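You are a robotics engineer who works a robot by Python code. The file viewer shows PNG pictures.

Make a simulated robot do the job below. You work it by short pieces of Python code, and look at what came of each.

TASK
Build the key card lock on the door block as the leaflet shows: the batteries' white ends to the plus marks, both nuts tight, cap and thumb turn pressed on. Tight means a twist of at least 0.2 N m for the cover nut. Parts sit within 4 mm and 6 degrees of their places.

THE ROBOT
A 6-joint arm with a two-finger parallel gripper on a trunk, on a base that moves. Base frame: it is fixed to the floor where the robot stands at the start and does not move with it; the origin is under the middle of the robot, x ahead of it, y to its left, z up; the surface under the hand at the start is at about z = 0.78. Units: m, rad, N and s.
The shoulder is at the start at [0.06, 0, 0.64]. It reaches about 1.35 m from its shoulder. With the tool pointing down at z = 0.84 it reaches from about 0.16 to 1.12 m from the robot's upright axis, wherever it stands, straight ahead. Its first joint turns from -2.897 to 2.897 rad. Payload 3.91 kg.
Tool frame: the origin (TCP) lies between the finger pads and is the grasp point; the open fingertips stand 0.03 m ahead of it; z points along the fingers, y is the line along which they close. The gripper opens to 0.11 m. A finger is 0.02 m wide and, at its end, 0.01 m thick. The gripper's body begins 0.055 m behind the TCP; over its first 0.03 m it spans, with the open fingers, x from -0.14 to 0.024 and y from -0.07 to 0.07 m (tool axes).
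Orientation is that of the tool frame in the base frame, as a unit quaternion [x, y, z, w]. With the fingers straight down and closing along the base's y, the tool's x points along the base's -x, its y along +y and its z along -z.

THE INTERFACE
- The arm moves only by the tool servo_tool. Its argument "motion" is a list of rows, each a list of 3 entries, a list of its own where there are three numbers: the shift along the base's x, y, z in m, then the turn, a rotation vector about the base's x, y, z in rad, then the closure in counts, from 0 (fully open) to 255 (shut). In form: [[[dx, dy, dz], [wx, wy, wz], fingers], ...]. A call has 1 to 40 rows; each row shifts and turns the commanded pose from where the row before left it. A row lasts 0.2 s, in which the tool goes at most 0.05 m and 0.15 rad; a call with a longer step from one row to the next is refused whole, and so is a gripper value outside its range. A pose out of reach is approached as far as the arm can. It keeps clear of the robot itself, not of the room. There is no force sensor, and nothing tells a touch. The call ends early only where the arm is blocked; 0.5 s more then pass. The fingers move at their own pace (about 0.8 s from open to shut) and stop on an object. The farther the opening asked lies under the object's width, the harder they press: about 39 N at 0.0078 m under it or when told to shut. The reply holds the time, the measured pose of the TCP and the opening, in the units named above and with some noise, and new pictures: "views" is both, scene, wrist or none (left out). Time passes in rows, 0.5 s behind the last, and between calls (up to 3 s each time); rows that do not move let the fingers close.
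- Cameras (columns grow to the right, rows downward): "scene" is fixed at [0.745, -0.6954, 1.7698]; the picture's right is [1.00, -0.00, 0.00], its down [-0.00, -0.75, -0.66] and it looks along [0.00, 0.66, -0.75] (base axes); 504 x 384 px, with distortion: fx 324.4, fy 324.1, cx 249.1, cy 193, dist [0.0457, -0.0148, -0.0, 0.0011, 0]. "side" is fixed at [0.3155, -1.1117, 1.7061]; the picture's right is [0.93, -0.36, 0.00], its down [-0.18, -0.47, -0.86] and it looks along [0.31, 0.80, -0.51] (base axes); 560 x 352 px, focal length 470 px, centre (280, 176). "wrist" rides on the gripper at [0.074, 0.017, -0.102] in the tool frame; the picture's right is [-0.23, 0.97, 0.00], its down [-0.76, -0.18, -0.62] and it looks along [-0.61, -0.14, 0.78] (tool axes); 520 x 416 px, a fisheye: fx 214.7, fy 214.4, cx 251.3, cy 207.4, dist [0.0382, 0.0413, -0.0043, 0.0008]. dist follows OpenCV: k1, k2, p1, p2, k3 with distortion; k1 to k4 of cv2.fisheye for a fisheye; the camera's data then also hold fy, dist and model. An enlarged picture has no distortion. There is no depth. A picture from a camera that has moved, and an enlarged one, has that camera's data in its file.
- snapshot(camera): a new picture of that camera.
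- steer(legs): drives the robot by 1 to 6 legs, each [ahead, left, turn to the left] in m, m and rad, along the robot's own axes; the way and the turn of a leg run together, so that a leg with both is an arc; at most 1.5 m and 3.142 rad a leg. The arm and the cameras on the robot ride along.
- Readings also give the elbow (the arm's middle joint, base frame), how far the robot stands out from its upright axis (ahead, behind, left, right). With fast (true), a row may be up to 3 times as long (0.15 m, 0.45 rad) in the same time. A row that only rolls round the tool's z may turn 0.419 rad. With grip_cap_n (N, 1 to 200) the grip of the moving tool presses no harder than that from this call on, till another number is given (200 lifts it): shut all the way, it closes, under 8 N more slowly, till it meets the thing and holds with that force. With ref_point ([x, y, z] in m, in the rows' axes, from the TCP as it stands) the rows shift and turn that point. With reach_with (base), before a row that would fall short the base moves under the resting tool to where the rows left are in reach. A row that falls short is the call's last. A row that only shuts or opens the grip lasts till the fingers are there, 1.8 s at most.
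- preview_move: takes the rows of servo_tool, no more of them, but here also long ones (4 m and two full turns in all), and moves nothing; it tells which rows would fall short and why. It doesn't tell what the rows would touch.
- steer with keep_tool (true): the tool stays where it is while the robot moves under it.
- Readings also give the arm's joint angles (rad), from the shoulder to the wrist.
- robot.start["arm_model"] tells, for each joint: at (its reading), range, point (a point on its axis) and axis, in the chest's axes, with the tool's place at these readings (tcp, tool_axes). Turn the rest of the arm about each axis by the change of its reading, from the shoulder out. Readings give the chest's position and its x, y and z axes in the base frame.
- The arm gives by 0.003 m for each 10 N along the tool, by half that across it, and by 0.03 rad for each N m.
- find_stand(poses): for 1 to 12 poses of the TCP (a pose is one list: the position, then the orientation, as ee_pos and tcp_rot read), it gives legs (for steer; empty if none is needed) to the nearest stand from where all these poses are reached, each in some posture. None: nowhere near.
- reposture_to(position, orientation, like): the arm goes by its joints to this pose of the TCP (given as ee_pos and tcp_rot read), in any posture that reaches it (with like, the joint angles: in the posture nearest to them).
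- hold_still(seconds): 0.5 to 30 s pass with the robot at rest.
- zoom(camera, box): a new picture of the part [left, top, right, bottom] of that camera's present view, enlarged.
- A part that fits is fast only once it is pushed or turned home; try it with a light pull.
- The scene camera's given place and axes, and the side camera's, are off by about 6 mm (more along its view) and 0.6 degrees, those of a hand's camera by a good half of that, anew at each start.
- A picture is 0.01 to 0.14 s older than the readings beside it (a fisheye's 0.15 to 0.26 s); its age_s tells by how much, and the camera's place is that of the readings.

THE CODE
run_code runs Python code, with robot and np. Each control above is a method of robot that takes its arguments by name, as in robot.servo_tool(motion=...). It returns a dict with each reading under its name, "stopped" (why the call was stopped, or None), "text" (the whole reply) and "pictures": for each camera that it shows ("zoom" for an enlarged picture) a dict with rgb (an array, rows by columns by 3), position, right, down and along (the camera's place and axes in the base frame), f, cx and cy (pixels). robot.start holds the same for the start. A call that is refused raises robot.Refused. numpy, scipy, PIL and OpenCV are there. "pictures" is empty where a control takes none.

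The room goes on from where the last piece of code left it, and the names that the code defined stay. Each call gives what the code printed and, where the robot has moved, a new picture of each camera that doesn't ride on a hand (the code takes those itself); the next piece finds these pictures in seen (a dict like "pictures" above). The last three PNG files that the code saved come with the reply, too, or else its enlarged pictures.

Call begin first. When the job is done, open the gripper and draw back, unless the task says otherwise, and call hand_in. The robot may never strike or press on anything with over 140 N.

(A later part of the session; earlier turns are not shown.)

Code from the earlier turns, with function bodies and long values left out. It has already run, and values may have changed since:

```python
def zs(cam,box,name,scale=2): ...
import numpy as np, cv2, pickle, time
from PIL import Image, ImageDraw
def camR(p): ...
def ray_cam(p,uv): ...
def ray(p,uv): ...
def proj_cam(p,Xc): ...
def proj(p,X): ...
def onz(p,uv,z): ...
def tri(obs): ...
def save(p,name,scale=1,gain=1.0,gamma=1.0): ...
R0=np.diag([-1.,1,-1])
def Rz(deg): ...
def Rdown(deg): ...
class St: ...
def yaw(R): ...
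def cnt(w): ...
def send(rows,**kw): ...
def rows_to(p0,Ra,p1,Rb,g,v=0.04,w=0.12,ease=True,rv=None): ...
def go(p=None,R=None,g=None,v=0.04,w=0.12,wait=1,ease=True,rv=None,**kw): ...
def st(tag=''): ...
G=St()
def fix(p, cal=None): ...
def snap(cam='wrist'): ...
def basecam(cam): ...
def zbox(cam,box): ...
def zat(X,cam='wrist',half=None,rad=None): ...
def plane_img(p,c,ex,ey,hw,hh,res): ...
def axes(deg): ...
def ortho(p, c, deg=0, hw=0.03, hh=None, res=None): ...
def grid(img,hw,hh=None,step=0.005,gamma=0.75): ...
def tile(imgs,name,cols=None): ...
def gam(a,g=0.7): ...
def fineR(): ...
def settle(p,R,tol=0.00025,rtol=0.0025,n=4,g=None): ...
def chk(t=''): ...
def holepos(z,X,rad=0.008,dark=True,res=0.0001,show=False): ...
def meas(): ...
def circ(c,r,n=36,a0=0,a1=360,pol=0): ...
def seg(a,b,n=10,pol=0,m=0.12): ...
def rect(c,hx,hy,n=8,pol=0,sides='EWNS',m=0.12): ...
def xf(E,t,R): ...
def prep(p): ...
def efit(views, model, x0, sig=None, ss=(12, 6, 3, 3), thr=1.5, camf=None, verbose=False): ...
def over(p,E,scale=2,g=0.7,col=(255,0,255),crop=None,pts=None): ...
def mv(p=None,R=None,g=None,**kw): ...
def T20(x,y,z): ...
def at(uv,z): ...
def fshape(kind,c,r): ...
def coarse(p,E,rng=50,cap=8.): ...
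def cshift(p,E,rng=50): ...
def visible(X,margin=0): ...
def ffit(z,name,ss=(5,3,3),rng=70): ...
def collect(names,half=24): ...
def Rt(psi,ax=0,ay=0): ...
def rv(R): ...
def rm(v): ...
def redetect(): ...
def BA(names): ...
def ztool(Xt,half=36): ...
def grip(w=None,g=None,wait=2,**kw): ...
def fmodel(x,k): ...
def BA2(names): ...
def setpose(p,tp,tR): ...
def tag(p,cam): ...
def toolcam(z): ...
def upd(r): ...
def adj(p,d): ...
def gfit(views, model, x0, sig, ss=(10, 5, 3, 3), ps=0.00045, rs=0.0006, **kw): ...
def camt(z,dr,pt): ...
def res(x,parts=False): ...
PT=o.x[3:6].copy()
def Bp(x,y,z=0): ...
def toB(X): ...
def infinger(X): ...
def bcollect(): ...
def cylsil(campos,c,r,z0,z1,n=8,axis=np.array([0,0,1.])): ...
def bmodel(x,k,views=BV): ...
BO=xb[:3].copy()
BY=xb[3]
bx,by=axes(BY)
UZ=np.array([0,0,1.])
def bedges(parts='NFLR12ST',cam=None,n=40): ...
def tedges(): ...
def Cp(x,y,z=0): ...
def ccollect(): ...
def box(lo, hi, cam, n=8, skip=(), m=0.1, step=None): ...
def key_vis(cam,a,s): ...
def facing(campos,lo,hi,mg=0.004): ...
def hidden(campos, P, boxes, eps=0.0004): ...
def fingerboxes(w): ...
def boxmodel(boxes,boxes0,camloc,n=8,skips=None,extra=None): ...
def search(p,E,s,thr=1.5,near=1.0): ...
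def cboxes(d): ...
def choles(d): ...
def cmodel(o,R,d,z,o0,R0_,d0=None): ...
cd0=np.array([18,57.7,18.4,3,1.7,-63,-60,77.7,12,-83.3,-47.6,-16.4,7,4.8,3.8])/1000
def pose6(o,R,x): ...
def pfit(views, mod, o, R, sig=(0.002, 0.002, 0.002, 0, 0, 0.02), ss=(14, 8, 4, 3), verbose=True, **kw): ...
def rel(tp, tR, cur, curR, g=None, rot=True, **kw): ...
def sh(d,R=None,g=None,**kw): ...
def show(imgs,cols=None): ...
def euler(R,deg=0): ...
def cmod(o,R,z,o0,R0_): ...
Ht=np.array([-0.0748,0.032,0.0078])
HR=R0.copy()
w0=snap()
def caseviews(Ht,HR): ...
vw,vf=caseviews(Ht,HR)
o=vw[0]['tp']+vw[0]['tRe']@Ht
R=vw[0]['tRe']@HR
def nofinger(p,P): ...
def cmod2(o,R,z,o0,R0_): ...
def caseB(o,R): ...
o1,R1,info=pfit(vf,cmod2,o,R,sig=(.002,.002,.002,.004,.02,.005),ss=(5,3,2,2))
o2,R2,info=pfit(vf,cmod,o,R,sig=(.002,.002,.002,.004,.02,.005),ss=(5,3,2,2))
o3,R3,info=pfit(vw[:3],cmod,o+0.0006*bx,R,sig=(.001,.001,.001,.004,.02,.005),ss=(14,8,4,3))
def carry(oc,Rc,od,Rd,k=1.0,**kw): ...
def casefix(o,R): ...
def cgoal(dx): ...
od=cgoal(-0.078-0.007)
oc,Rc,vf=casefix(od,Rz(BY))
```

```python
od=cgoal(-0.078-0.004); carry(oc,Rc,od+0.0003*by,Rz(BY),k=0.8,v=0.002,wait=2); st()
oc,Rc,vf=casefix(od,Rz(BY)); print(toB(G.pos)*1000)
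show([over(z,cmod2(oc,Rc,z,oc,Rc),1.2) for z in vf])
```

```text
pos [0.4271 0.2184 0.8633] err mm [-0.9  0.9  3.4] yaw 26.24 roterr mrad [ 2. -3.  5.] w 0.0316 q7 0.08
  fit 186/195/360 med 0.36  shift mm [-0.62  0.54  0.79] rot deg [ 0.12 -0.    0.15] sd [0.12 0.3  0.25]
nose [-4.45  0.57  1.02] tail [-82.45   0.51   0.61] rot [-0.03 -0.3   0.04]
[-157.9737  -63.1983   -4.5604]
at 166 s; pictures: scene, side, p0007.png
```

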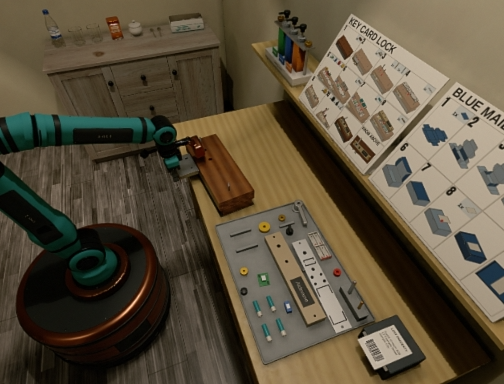

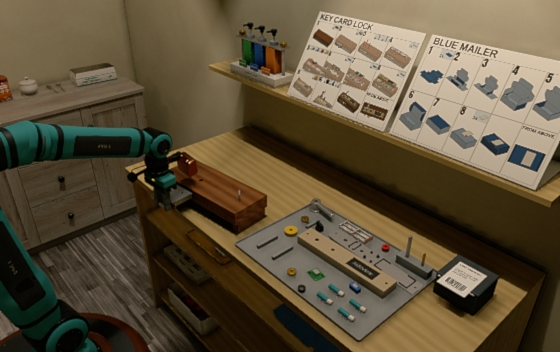

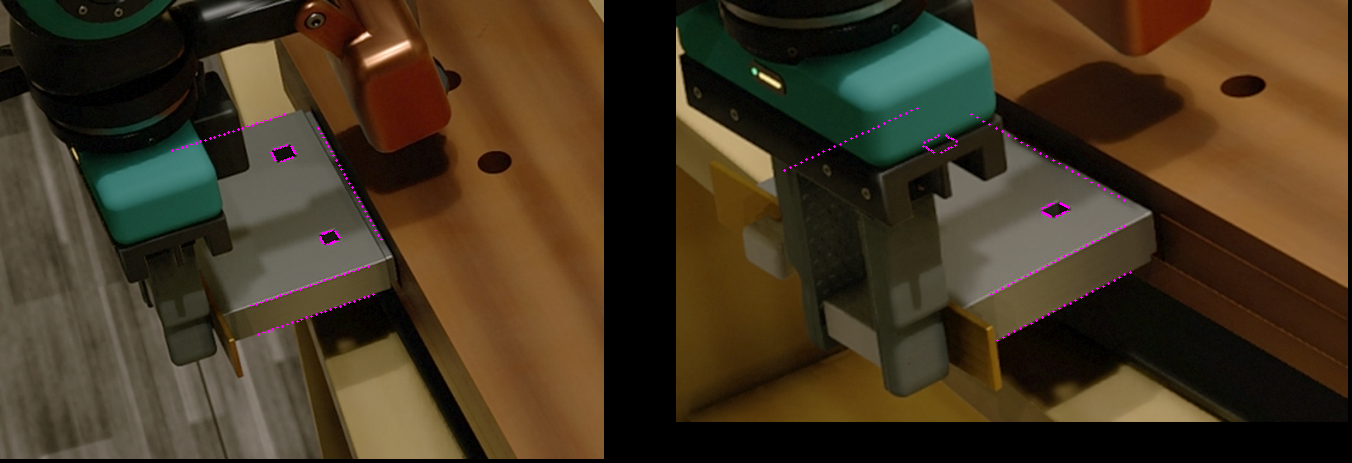

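```python
sh(0.003*bx-0.0003*by+[0,0,-0.0008],v=0.0015,wait=1); sh(0.004*bx,v=0.0015,wait=2); st()
od=cgoal(-0.078+0.002); oc,Rc,vf=casefix(od,Rz(BY)); print(toB(G.pos)*1000)
def bmod(parts='NFLR12ST',n=100):
    def f(o,R,z,o0,R0_):
        cl=BO+Rz(BY)@((z['position']-o0)@R0_)
        return xf(xf(xf(bedges(parts,cl,n),-BO,0),0,-BY),o,R)
    return f
def blockchk(parts='NFLR'):
    vs=[zat(Bp(0.01,y),'scene',half=40) for y in(0.02,-0.24)]+[zat(Bp(0.01,y),'side',half=40) for y in(0.02,-0.24)]
    o,R,i=pfit(vs,bmod(parts),BO,Rz(BY),sig=(.003,.003,0,0,0,.02),ss=(8,4,2)); return o,np.degrees(np.arctan2(R[1,0],R[0,0]))
blockchk()
show([over(z,cmod2(oc,Rc,z,oc,Rc),1.2) for z in vf])
```

```text
pos [0.4342 0.2205 0.8612] err mm [-0.2  0.1  2.1] yaw 26.13 roterr mrad [ 7. -0.  3.] w 0.0316 q7 0.08
  fit 186/187/360 med 0.42  shift mm [ 1.78  1.65 -0.88] rot deg [0.15 0.08 0.1 ] sd [0.14 0.31 0.25]
nose [ 4.4   0.54 -0.87] tail [-73.6    0.74  -1.28] rot [ 0.01 -0.3  -0.14]
[-150.6871  -64.5121   -6.6604]
  fit 484/484/1200 med 0.09  shift mm [ 0.02 -0.03  0.  ] rot deg [ 0.  0. -0.] sd [0.07 0.08 0.  ]
at 169 s; pictures: scene, side, p0008.png
```

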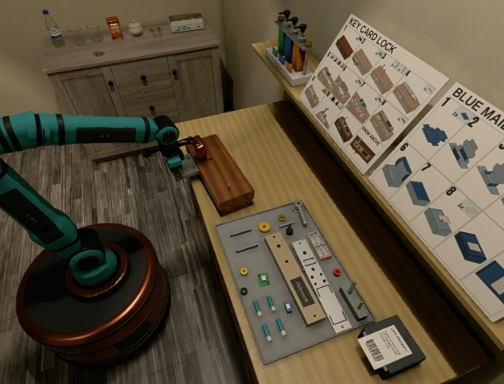

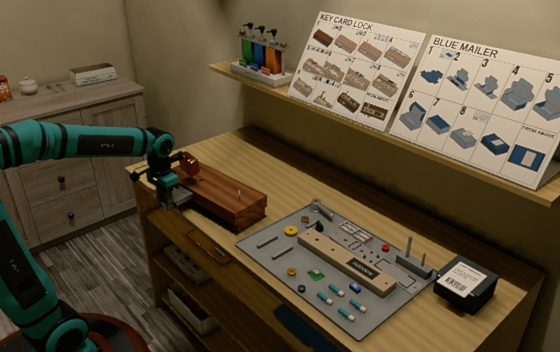

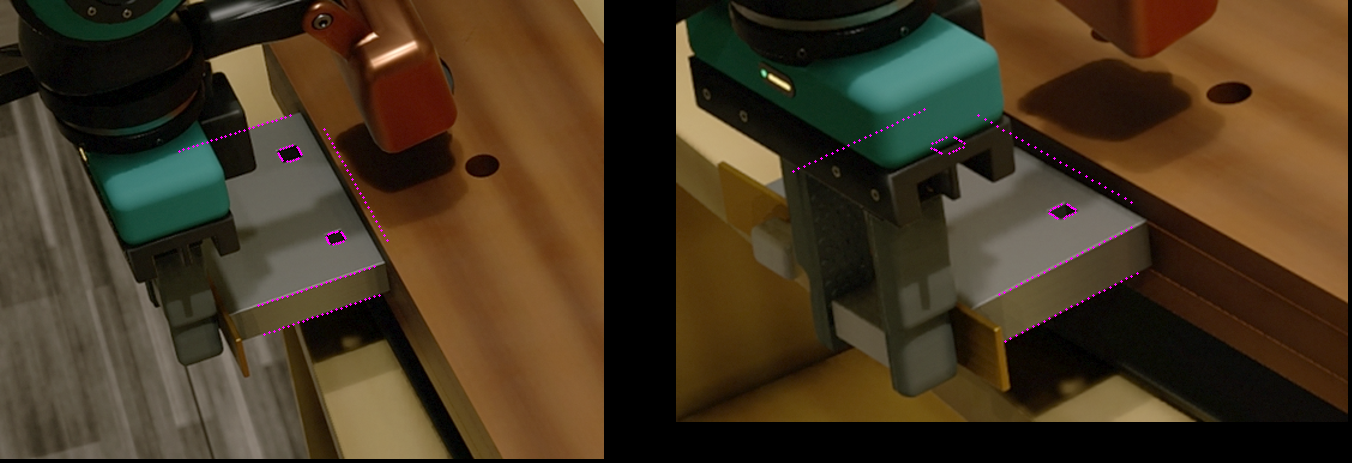

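```python
def lagB(): return np.round(((G.pos-G.cp)@Rz(BY))*1000,1)
for d in (0.012,0.018,0.02,0.018):
    sh(d*bx+[0,0,0.0001],v=0.004,wait=1); print(np.round(toB(G.pos)*1000,1),'lag',lagB())
    if lagB()[0]<-3: break
vw=[zat(Bp(-0.06,0.02,-0.012),half=40),zat(Bp(-0.066,-0.064,-0.012),half=36)]
blockchk()
show([over(z,bedges('N12',n=200),1) for z in vw]+[gam(zat(Bp(-0.06,-0.06,-0.02),c,half=25)['rgb']) for c in('scene','side')],2)
```

```text
[-138.8  -62.8   -6.8] lag [-0.3  1.9  1.9]
[-120.3  -64.4   -5.9] lag [0.3 0.2 2.7]
[-100.   -62.7   -6.8] lag [0.6 2.  1.7]
[-83.4 -63.6  -6.6] lag [-0.8  1.   1.8]
  fit 405/405/1200 med 0.09  shift mm [ 0.02 -0.05  0.  ] rot deg [ 0.  0. -0.] sd [0.1  0.09 0.  ]
at 176 s; pictures: scene, side, p0009.png
```

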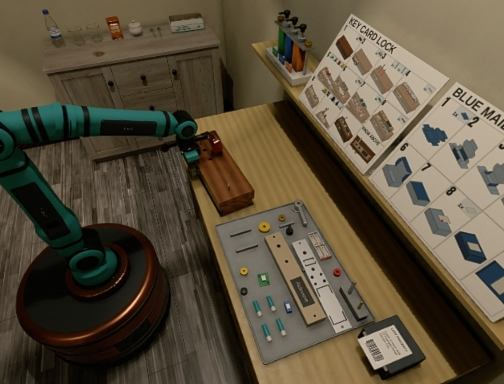

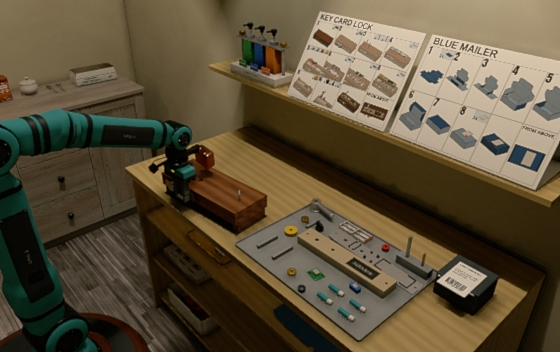

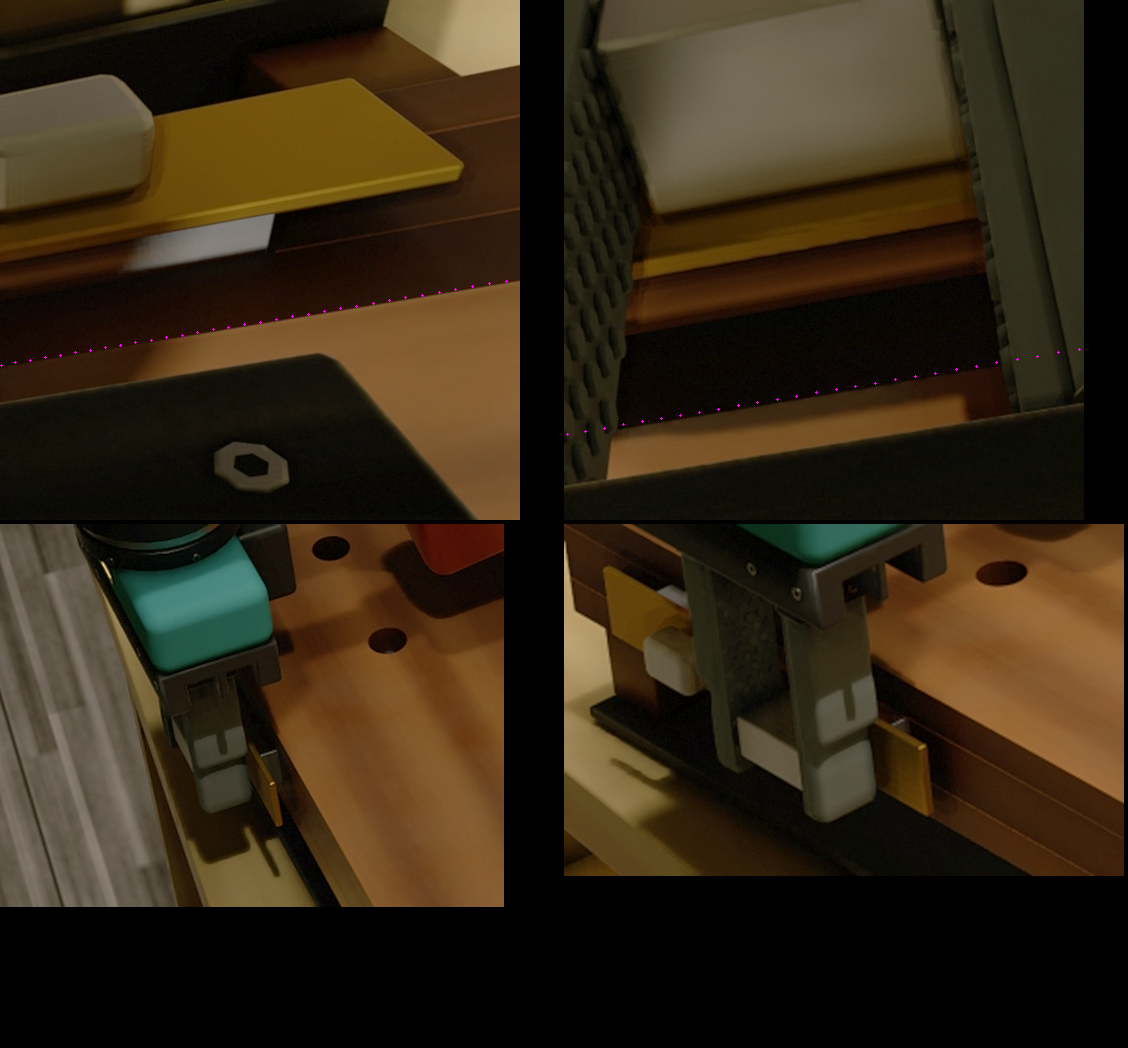

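```python
sh(0.006*bx-0.0005*by,v=0.002,wait=1); print(np.round(toB(G.pos)*1000,1),'lag',lagB())
for i in range(2):
    sh(0.0017*bx,v=0.001,wait=1); print(np.round(toB(G.pos)*1000,1),'lag',lagB())
vw=[zat(Bp(-0.06,0.02,-0.012),half=40),zat(Bp(-0.066,-0.064,-0.012),half=36)]
blockchk()
show([over(z,bedges('N12',n=200),1) for z in vw]+[gam(zat(Bp(-0.06,-0.08,-0.02),c,half=14)['rgb']) for c in('scene','side')],2)
```

```text
[-76.3 -63.9  -6.2] lag [0.3 1.3 2.2]
[-76.  -63.9  -6.7] lag [-1.1  1.2  1.7]
[-75.9 -64.1  -6.6] lag [-2.7  1.1  1.8]
  fit 406/406/1200 med 0.09  shift mm [-0.   -0.06  0.  ] rot deg [0.   0.   0.01] sd [0.09 0.09 0.  ]
at 180 s; pictures: scene, side, p0010.png
```

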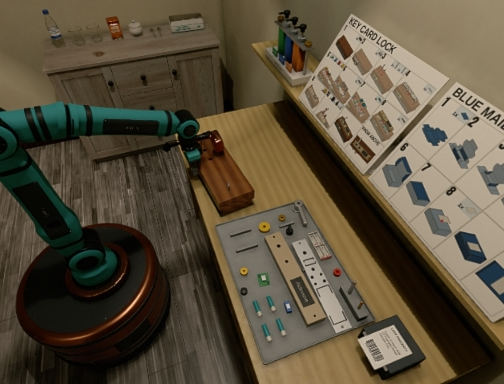

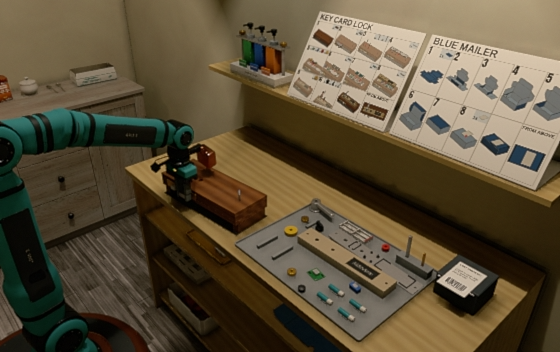

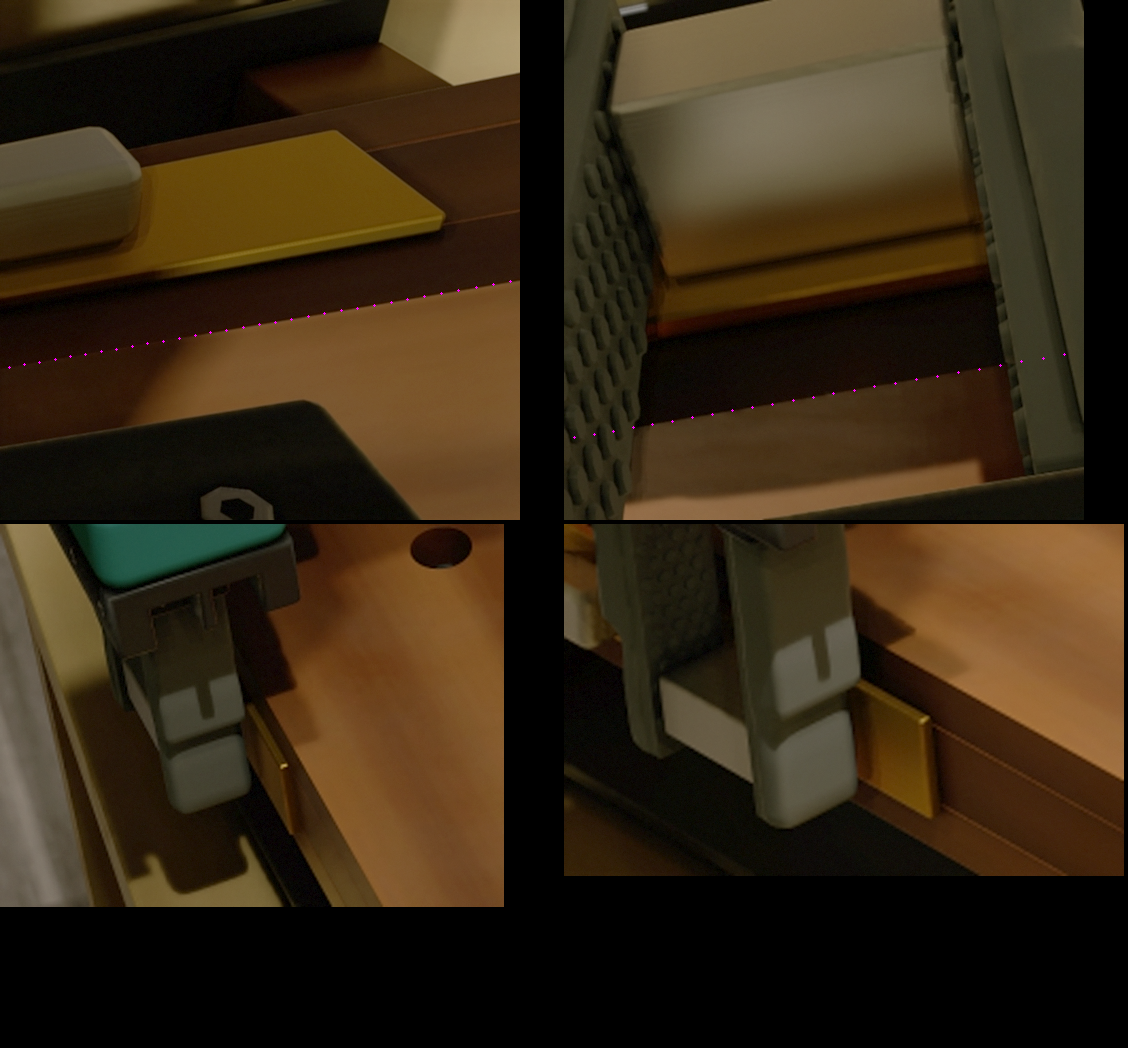

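```python
sh(-0.0018*bx,v=0.002,wait=0); grip(0.046); sh(-0.006*bx,v=0.004,wait=0); sh([0,0,0.07],v=0.02)
G.off=np.array([-0.0005,0.0005,0.002])
HV=[]
def camover(X,h,psi):   # tool place that puts the camera straight over X at height h
    R=Rdown(psi); return np.array(X)+[0,0,h]-R@PT
mv(Bp(-0.06,-0.05,0.10),BY)
for y in(0,-0.064):
    mv(camover(Bp(0,y,0),0.2,BY),BY,wait=3)
    vs=[zat(Bp(0,y,-0.007),half=16),zat(Bp(0,-0.064-y,0),half=25),zat(Bp(0.085,0.082,0),half=30),zat(Bp(0.085,-0.15,0),half=30),zat(Bp(0,0.04,0.02),half=25)]
    _,info=gfit(vs,lambda x,k:bedges('NFL12S',vs[k]['position'],160),[0.],[1.],verbose=True); print(info['d']*1000)
    HV.append(info['views'][0])
show([grid(np.clip(ortho(z,Bp(0,y,-0.0146),BY,0.01)[0]*1.5,0,255),0.01,step=0.001,gamma=0.5) for z,y in zip(HV,(0,-0.064))])
```

```text
fit inl 124/129/2340 med 0.15 px
[[-0.2063  0.5366  0.0201 -0.4809 -0.2889 -0.384 ]]
fit inl 160/161/2340 med 0.18 px
[[-1.0699  0.2539  0.5772  1.2037  0.2918 -1.2205]]
at 189 s; pictures: scene, side, p0011.png
```

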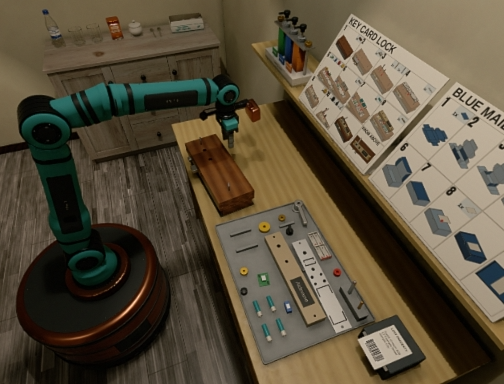

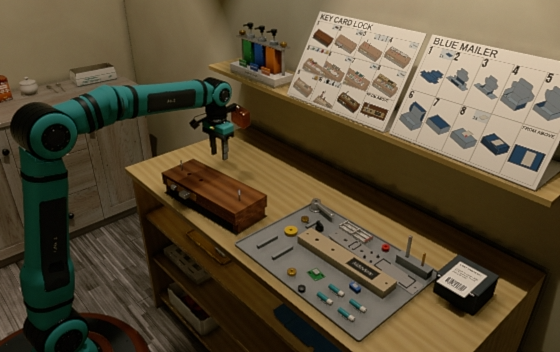

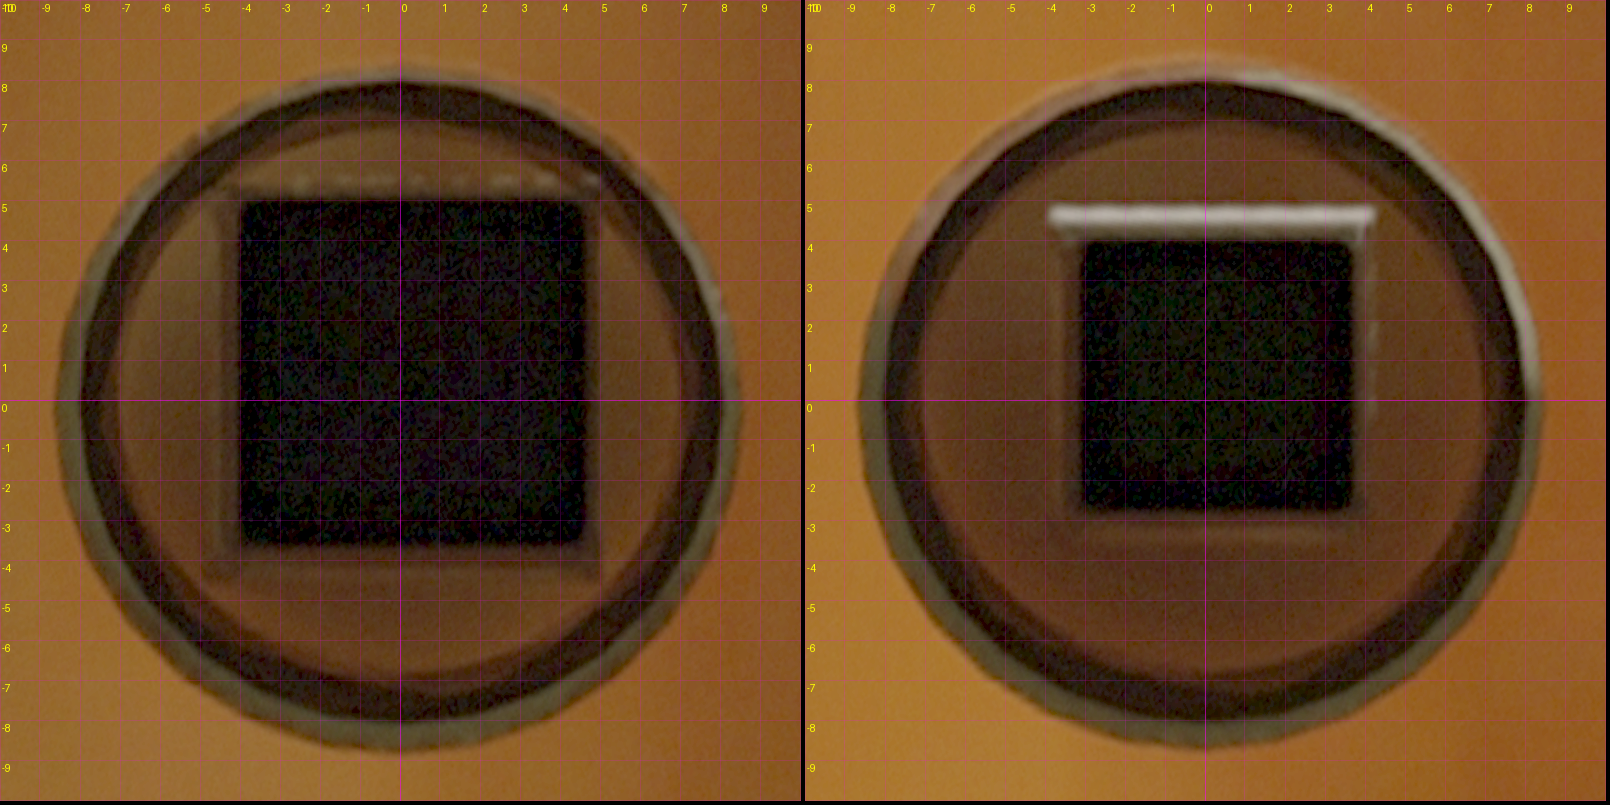

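```python
a=zbox('scene',[240,25,320,86]); b=zbox('side',[195,45,285,102]); c=zbox('scene',[325,260,385,330]); d=zbox('side',[385,228,445,285])
show([gam(z['rgb']) for z in (a,b,c,d)],2)
e=zbox('scene',[330,150,504,330]); f=zbox('side',[380,110,560,224]); show([gam(z['rgb'],.6) for z in (e,f)])
```

```text
at 189 s; pictures: p0012.png, p0013.png
```

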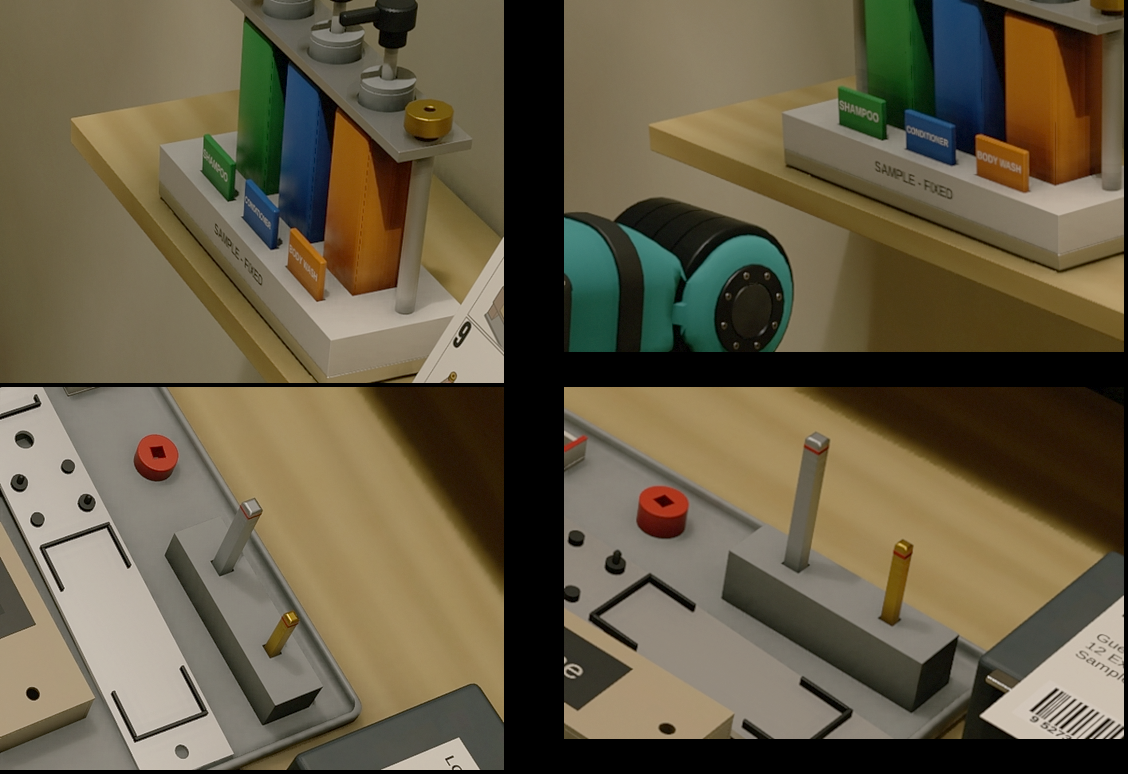

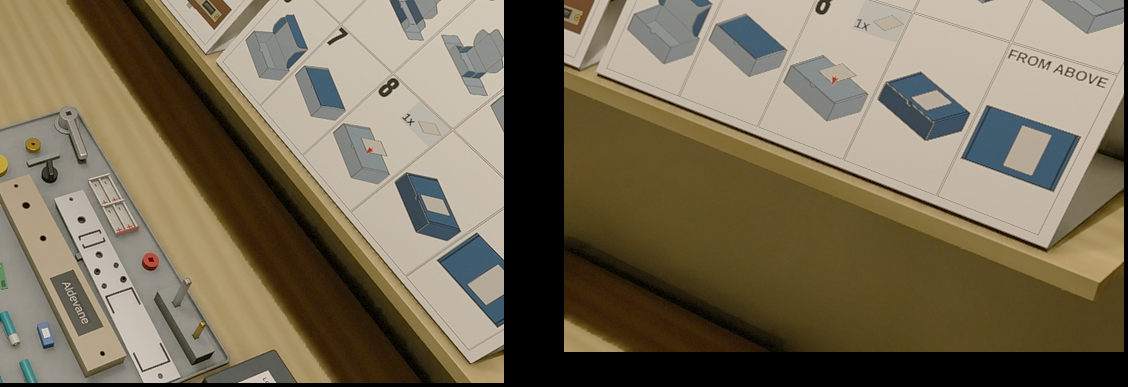

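```python
s1,e1=tri([(a,(70,119)),(b,(649-564,125))]); print('shelf corner',s1,e1)
print('leaf2 LL',tri([(e,(216,62)),(f,(597-564,74))])); print('leaf2 LR',tri([(e,(470,362)),(f,(1046-564,249))]))
s2=onz(f,(1099-564,282),s1[2]); print('shelf right',s2, np.degrees(np.arctan2(*(s1-s2)[1::-1]))-90)
print('shelf bottom',tri([(a,(72,141)),(b,(650-564,150))]))
for n,u,v in [('steel top',(252,505-387),(817-564,438-387)),('steel base',(223,567-387),(795-564,565-387)),('brass top',(291,618-387),(903-564,545-387)),('brass base',(274,651-387),(889-564,619-387)),('red',(157,452-387),(663-564,500-387)),('boxcorner',(297,760-387),(977-564,659-387))]:
    X,er=tri([(c,u),(d,v)]); t=(s2-s1)/np.linalg.norm(s2-s1); nn=np.array([-t[1],t[0],0]); print(n,X,er,'to shelf edge',(s1-X)@nn)
```

```text
shelf corner [0.7373 0.7924 1.1098] [0.15, 0.15]
leaf2 LL (array([ 1.0651, -0.0634,  1.1133]), [0.11, 0.11])
leaf2 LR (array([ 1.2099, -0.4549,  1.114 ]), [0.03, 0.03])
shelf right [ 1.216  -0.4993  1.1098] 20.335027385552735
shelf bottom (array([0.7386, 0.8013, 1.0899]), [0.13, 0.13])
steel top [ 1.0391 -0.2603  0.8888] [0.02, 0.02] to shelf edge 0.08276459050521517
steel base [ 1.0397 -0.2607  0.8149] [0.47, 0.47] to shelf edge 0.0824056021817841
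brass top [ 1.0559 -0.3093  0.8594] [0.38, 0.38] to shelf edge 0.0840806580496583
brass base [ 1.0575 -0.3087  0.8152] [0.77, 0.77] to shelf edge 0.08235402986923611
red [ 1.0193 -0.1824  0.8008] [0.12, 0.12] to shelf edge 0.07432703886971075
boxcorner [ 1.0435 -0.3803  0.8553] [1.16, 1.16] to shelf edge 0.12042448861269132
at 189 s; pictures: none, as the robot has not moved
```

```python
mv([0.80,-0.12,1.0],BY); mv([0.86,-0.2,0.98],110,w=0.14,wait=2); st()
def wristcyl(r=0.05,h=0.06):
    c=G.pos-G.R[:,2]*0.205; az=-G.q[0]; ax=np.array([-np.sin(az),np.cos(az),0]); u=np.array([np.cos(az),np.sin(az),0]); a=np.linspace(0,2*np.pi,40)[:,None]
    return np.vstack([c+s*h*ax+r*(np.cos(a)*u+np.sin(a)*UZ) for s in(-1,1)])
vs=[zat(G.pos+[0,0,0.13],c,half=60) for c in('scene','side')]
show([over(z,wristcyl(),1.6) for z in vs])
```

```text
pos [ 0.8604 -0.1977  0.979 ] err mm [-0.1  2.8  1. ] yaw 109.95 roterr mrad [ 2.  3. -1.] w 0.0461 q7 -2.16
at 196 s; pictures: scene, side, p0014.png
```

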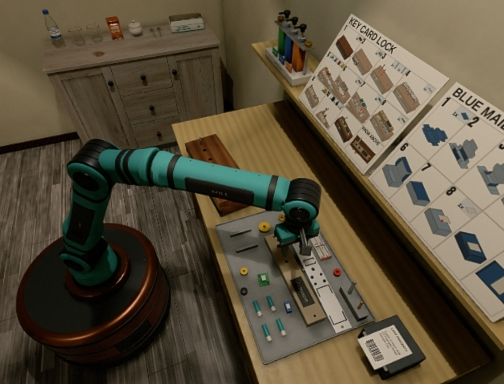

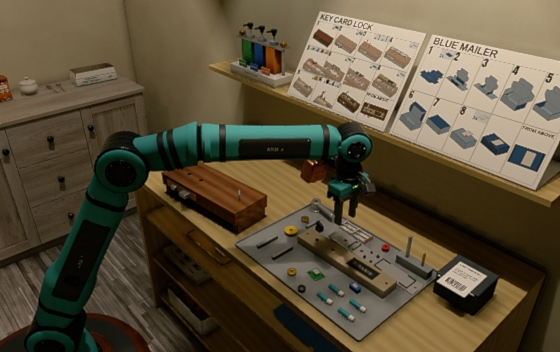

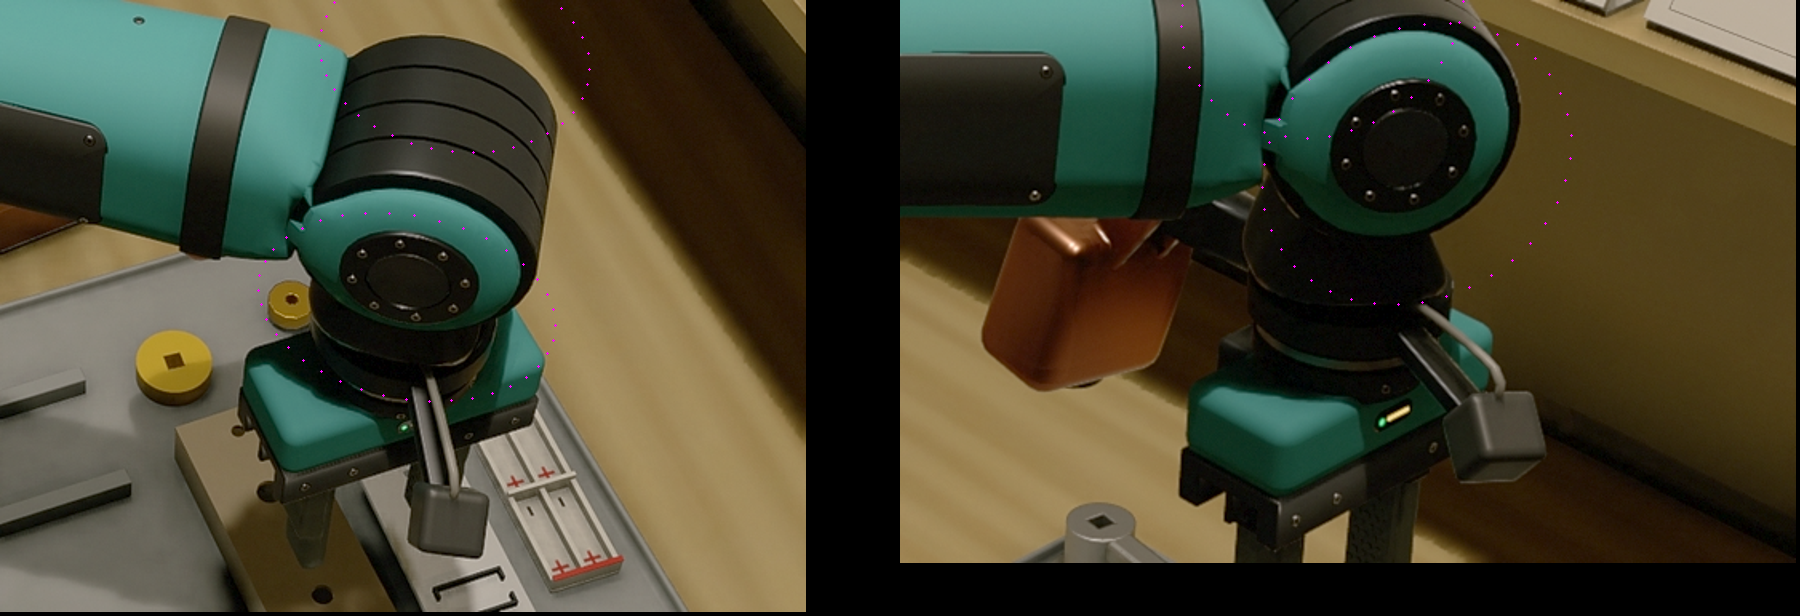

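```python
TY=20.33; tx,ty=axes(TY)
SP=np.array([1.0394,-0.2605,0.8888]); BR=np.array([1.0567,-0.309,0.8594])
G.off=np.array([0,0.001,0.001])
mv(SP-0.07*tx+[0,0,0.06],TY+90,g=cnt(0.034),wait=2)
def spv(): return [zat(SP+[0,0,-0.01],half=22),zat(SP+[0,0,-0.06],half=25),zat(BR+[0,0,-0.022],half=30)]
SV=spv()
mv(SP+[0,0,0.047],TY+90,v=0.02,wait=3); st(); SV+=spv()
SV+=[zat((SP+BR)/2-[0,0,0.025],c,half=20) for c in('scene','side')]
show([over(z,None,0.9,pts=np.array([SP,BR])) for z in SV],4)
```

```text
pos [ 1.0391 -0.2602  0.9352] err mm [-0.3  1.3  0.4] yaw 110.52 roterr mrad [1. 2. 3.] w 0.0336 q7 -2.19
at 200 s; pictures: scene, side
```

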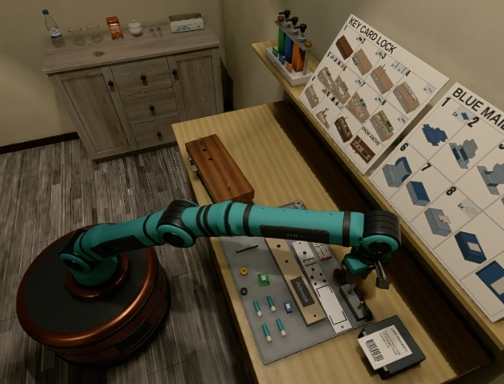

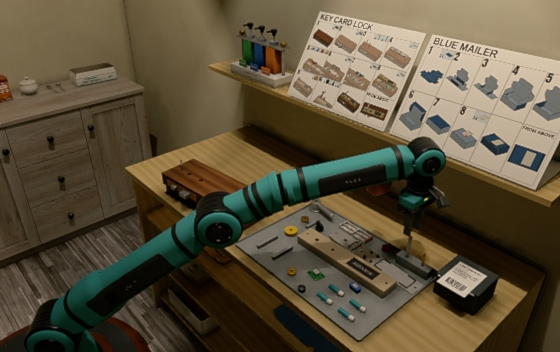

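```python
def tile(imgs,name,cols=None):
    cols=cols or len(imgs); h=max(i.shape[0] for i in imgs); w=max(i.shape[1] for i in imgs); rows=-(-len(imgs)//cols)
    T=np.zeros((rows*(h+4),cols*(w+4),3),np.uint8)
    for k,i in enumerate(imgs): T[(k//cols)*(h+4):(k//cols)*(h+4)+i.shape[0],(k%cols)*(w+4):(k%cols)*(w+4)+i.shape[1]]=i
    im=Image.fromarray(T); s=min(1,1800/im.width,1300/im.height)
    if s<1: im=im.resize((int(im.width*s),int(im.height*s)),Image.LANCZOS)
    im.save(name)
print(G.r['elbow'])
show([over(z,None,0.85,pts=np.array([SP,BR])) for z in SV],4)
```

```text
[0.5225, -0.1236, 0.9923]
at 200 s; pictures: p0016.png
```

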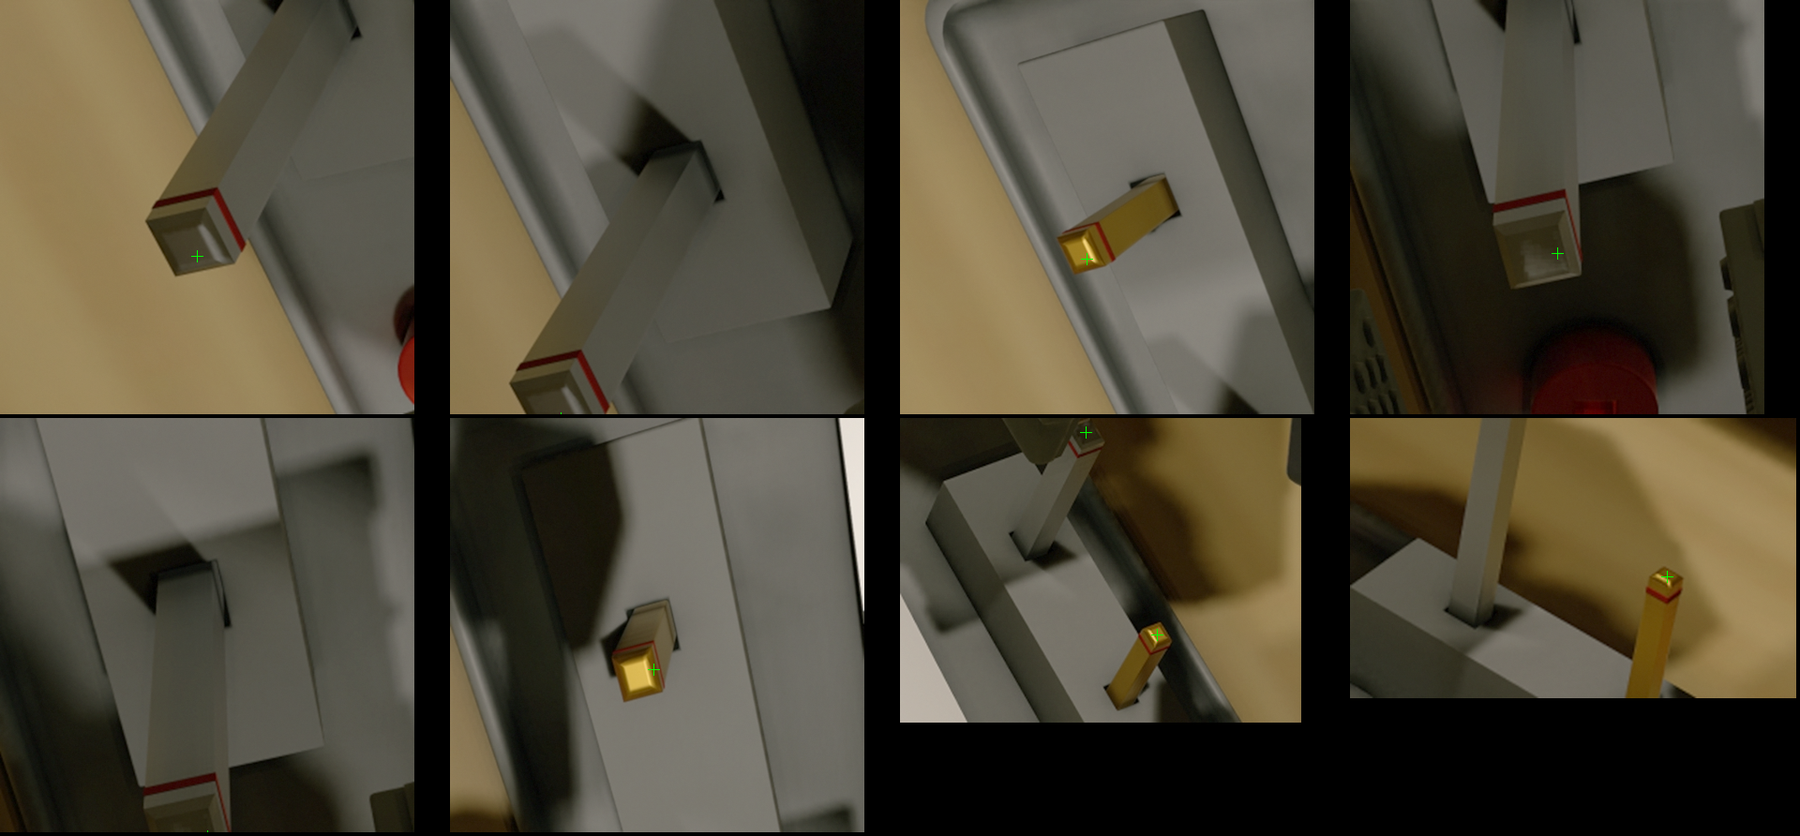

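```python
def rodmod(a,L,ch=0.002,band=True,z0=None,n=12,tip=False):
    # origin at the top of the rod, z up
    def f(o,R,z,o0,R0_,a=a):
        cl=(z['position']-o0)@R0_; lo=[-a,-a,-L]; hi=[a,a,-ch if z0 is None else -z0]; fc=facing(cl,lo,hi,0.002)
        E=[box(lo,hi,fc,[4,4,n],skip=(() if tip else ('z',))+(() if z0 is None else ('Z',)),m=0.05)]
        return xf(np.vstack(E),o,R)
    return f
sm=rodmod(0.004,0.07); bm=rodmod(0.003,0.04)
def cfit(vs,mod,o,R,rng=40,**kw):
    o=o+cshift(vs[0],mod(o,R,vs[0],o,R),rng); return pfit(vs,mod,o,R,**kw)
for grp in ([SV[0],SV[1]],[SV[3],SV[4]]):
    o,R,info=cfit(grp,sm,SP,Rz(TY),sig=(.002,.002,.0005,.01,.01,.03),ss=(8,4,3)); print(o,euler(R,TY))
vs=[SV[0],SV[1],SV[3],SV[4]]
x,info=gfit(vs,lambda x,k:rodmod(x[6],0.07)(*pose6(o,R,x),vs[k],o,R),[0]*6+[0.004],[.002]*3+[.02,.02,.03,.0003],verbose=True); print(x*1000,info['d']*1000)
so,sR=pose6(o,R,x); sa=x[6]; print(so,euler(sR,TY)); v1=info['views']
ob,Rb,info=cfit([SV[5]],bm,BR,Rz(TY),sig=(.002,.002,.0005,.01,.01,.03),ss=(8,4,3))
vs=[SV[2],SV[5]]
x,info=gfit(vs,lambda x,k:rodmod(x[6],0.04)(*pose6(ob,Rb,x),vs[k],ob,Rb),[0]*6+[0.003],[.002]*3+[.02,.02,.03,.0003],verbose=True); print(x*1000,info['d']*1000)
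bo,bR=pose6(ob,Rb,x); print(bo,euler(bR,TY))
show([over(z,rodmod(sa,.07)(so,sR,z,so,sR),1) for z in v1]+[over(z,bm(bo,bR,z,bo,bR),1) for z in info['views']],3)
print('spindle in tool',(so-v1[2]['tp'])@v1[2]['tRe']*1000)
```

```text
fit 65/70/104 med 0.15  shift mm [-0.11  0.05  0.04] rot deg [-0.18  0.   -0.07] sd [0.14 0.24 0.4 ]
[ 1.0408 -0.2612  0.8888] [-0.17  0.06 -0.07]
  fit 71/74/104 med 0.18  shift mm [ 0.09 -0.1   0.13] rot deg [0.04 0.04 0.15] sd [0.03 0.2  0.39]
[ 1.0415 -0.2596  0.8889] [0.06 0.02 0.15]
fit inl 129/143/208 med 0.16 px
[-0.1648 -0.2894 -0.789  -3.3729 -0.9343 -4.9523  4.0264] [[ 0.1451  0.5817  0.439   0.0554  0.0203  0.0055]
 [-0.1188 -0.5354 -0.3128 -0.0406 -0.0378  0.0162]]
[ 1.0413 -0.2599  0.8881] [-0.14  0.04 -0.13]
  fit 43/51/52 med 0.20  shift mm [ 0.04 -0.12 -0.05] rot deg [ 0.12  0.09 -1.3 ] sd [0.05 0.1  0.47]
fit inl 67/96/104 med 0.50 px
[ 0.3633 -0.5494  0.4409 13.6166 -3.6182  3.05    3.0172] [[-0.4416  0.5329 -0.1777  0.0055  0.0181  0.0016]
 [ 0.3835 -0.4449  0.1071 -0.0104 -0.0016  0.0225]]
[ 1.0596 -0.3083  0.8598] [ 0.81 -0.41 -1.13]
spindle in tool [-0.2053 -2.6316 47.3118]
at 200 s; pictures: p0017.png
```

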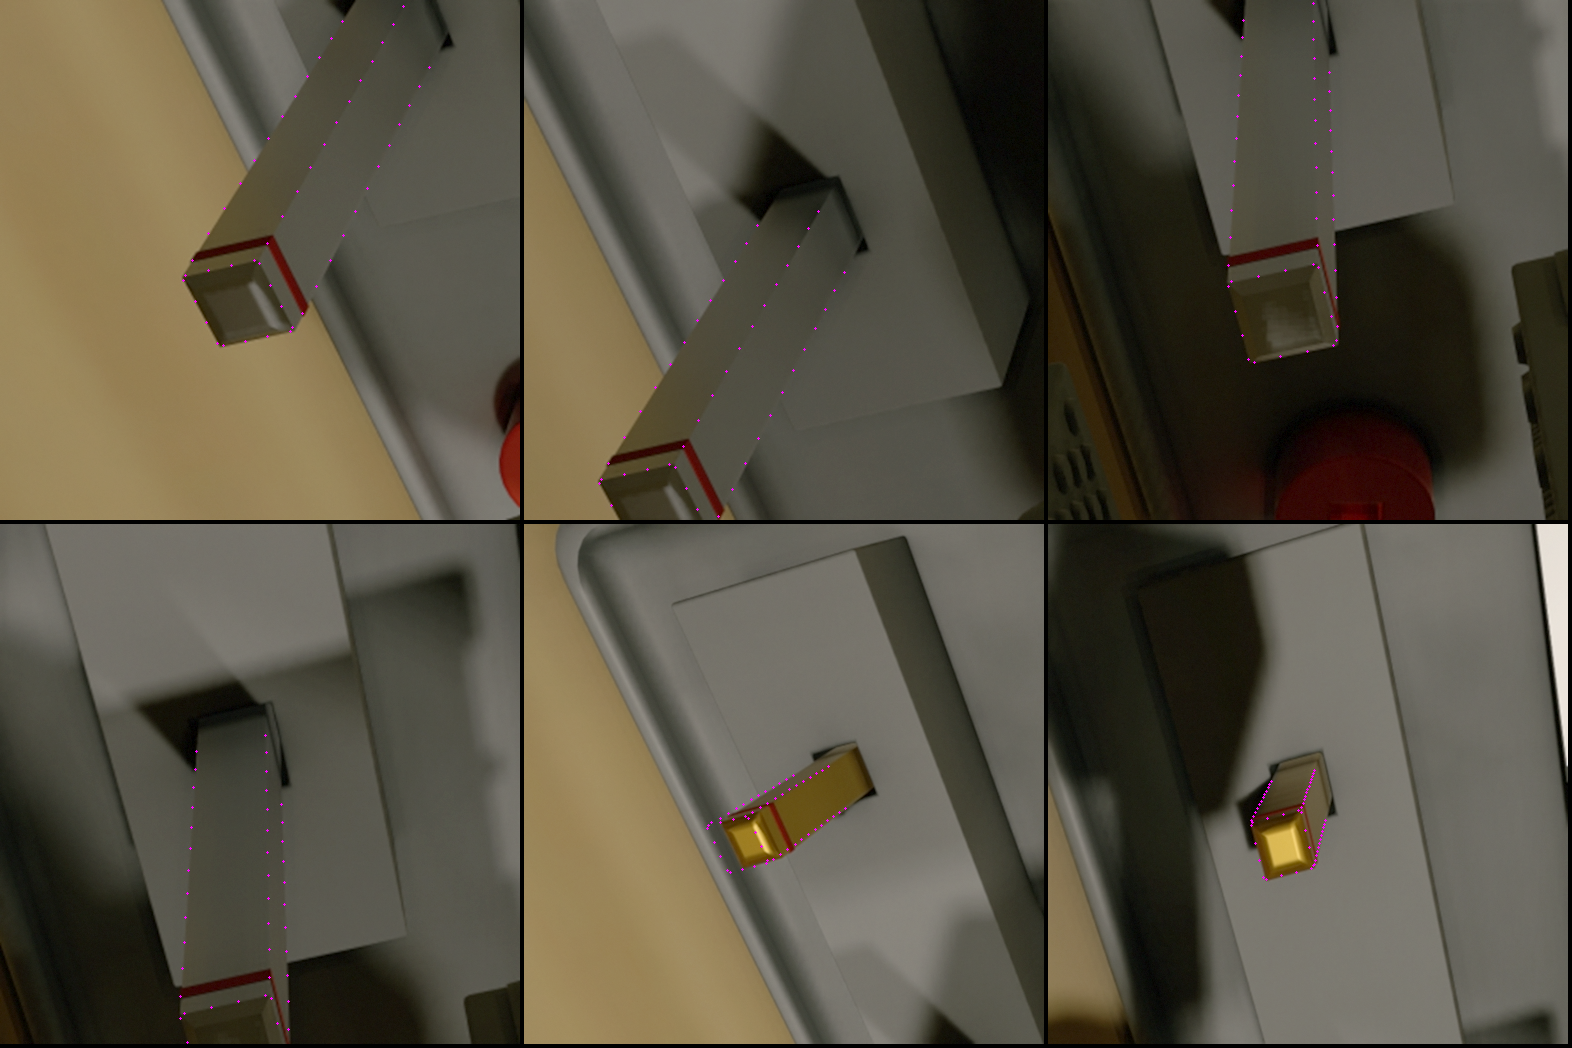

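```python
def intool(z,X): return (np.array(X)-z['tp'])@z['tRe']
rel(so+[0,0,0.003],Rdown(TY+90),v1[2]['tp'],v1[2]['tRe'],v=0.012,wait=2); st()
def seerod(o,R,mod,offs=(0.012,0.05),sig=(.0015,.0015,.0007,.002,.002,.005),half=30):
    vs=[zat(o-R[:,2]*d,half=half) for d in offs]
    o,R,info=cfit(vs,mod,o,R,rng=25,sig=sig,ss=(8,4,3)); print('rod in tool',np.round(intool(vs[0],o)*1000,2),np.round(np.degrees(rv(vs[0]['tRe'].T@R@Rz(90)@R0)),2)); return o,R,vs
o,R,vs=seerod(so,Rz(TY),sm)
show([over(z,sm(o,R,z,o,R),1) for z in vs])
```

```text
pos [ 1.0411 -0.2595  0.8926] err mm [-0.6  0.8  2.1] yaw 110.52 roterr mrad [3. 5. 4.] w 0.0336 q7 -2.19
  fit 67/72/104 med 0.16  shift mm [ 0.09 -0.43  0.68] rot deg [ 0.02 -0.02  0.06] sd [0.04 0.2  0.3 ]
rod in tool [0.45 1.43 3.44] [0.15 0.09 0.03]
at 202 s; pictures: scene, side, p0018.png
```

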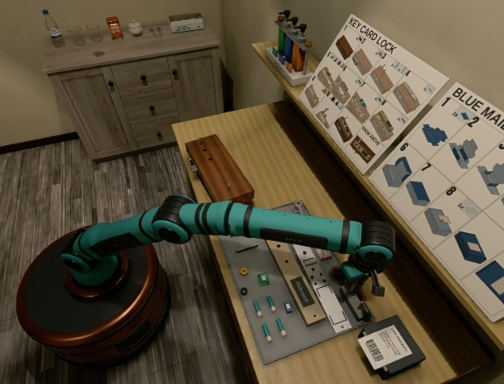

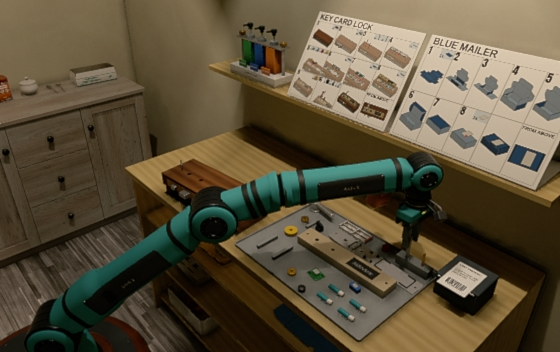

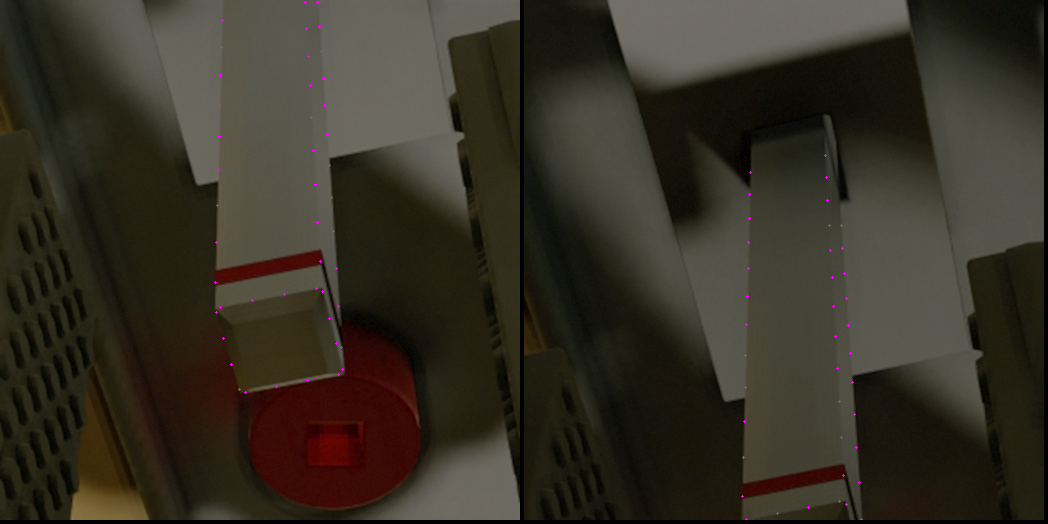

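```python
e=intool(vs[0],o); sh(G.R@np.array([e[0]*0.5,e[1]*0.6,0]),wait=2)
o,R,vs=seerod(o,Rz(TY),sm)
grip(0.014,wait=1); grip(g=255); st('gripped')
sh([0,0,0.012],v=0.004,wait=0); sh([0,0,0.03],v=0.008,wait=2); st('lifted')
z1=zat(G.pos-[0,0,0.085],half=30); z2=zat(G.pos-[0,0,0.02],half=30)
vf=[zat(G.pos-[0,0,0.07],c,half=22) for c in('scene','side')]
show([gam(z['rgb']) for z in [z1,z2]+vf],2)
```

```text
fit 65/70/104 med 0.16  shift mm [ 0.06 -0.5   0.59] rot deg [0.   0.   0.03] sd [0.04 0.2  0.3 ]
rod in tool [0.99 0.54 2.38] [0.11 0.02 0.04]
gripped pos [ 1.0397 -0.2599  0.8918] err mm [-1.2  0.9  1.3] yaw 110.36 roterr mrad [-1.  2.  1.] w 0.0073 q7 -2.19
lifted pos [ 1.0404 -0.2597  0.9341] err mm [-0.5  1.1  1.6] yaw 110.36 roterr mrad [-1.  2.  1.] w 0.0073 q7 -2.19
at 207 s; pictures: scene, side, p0019.png
```

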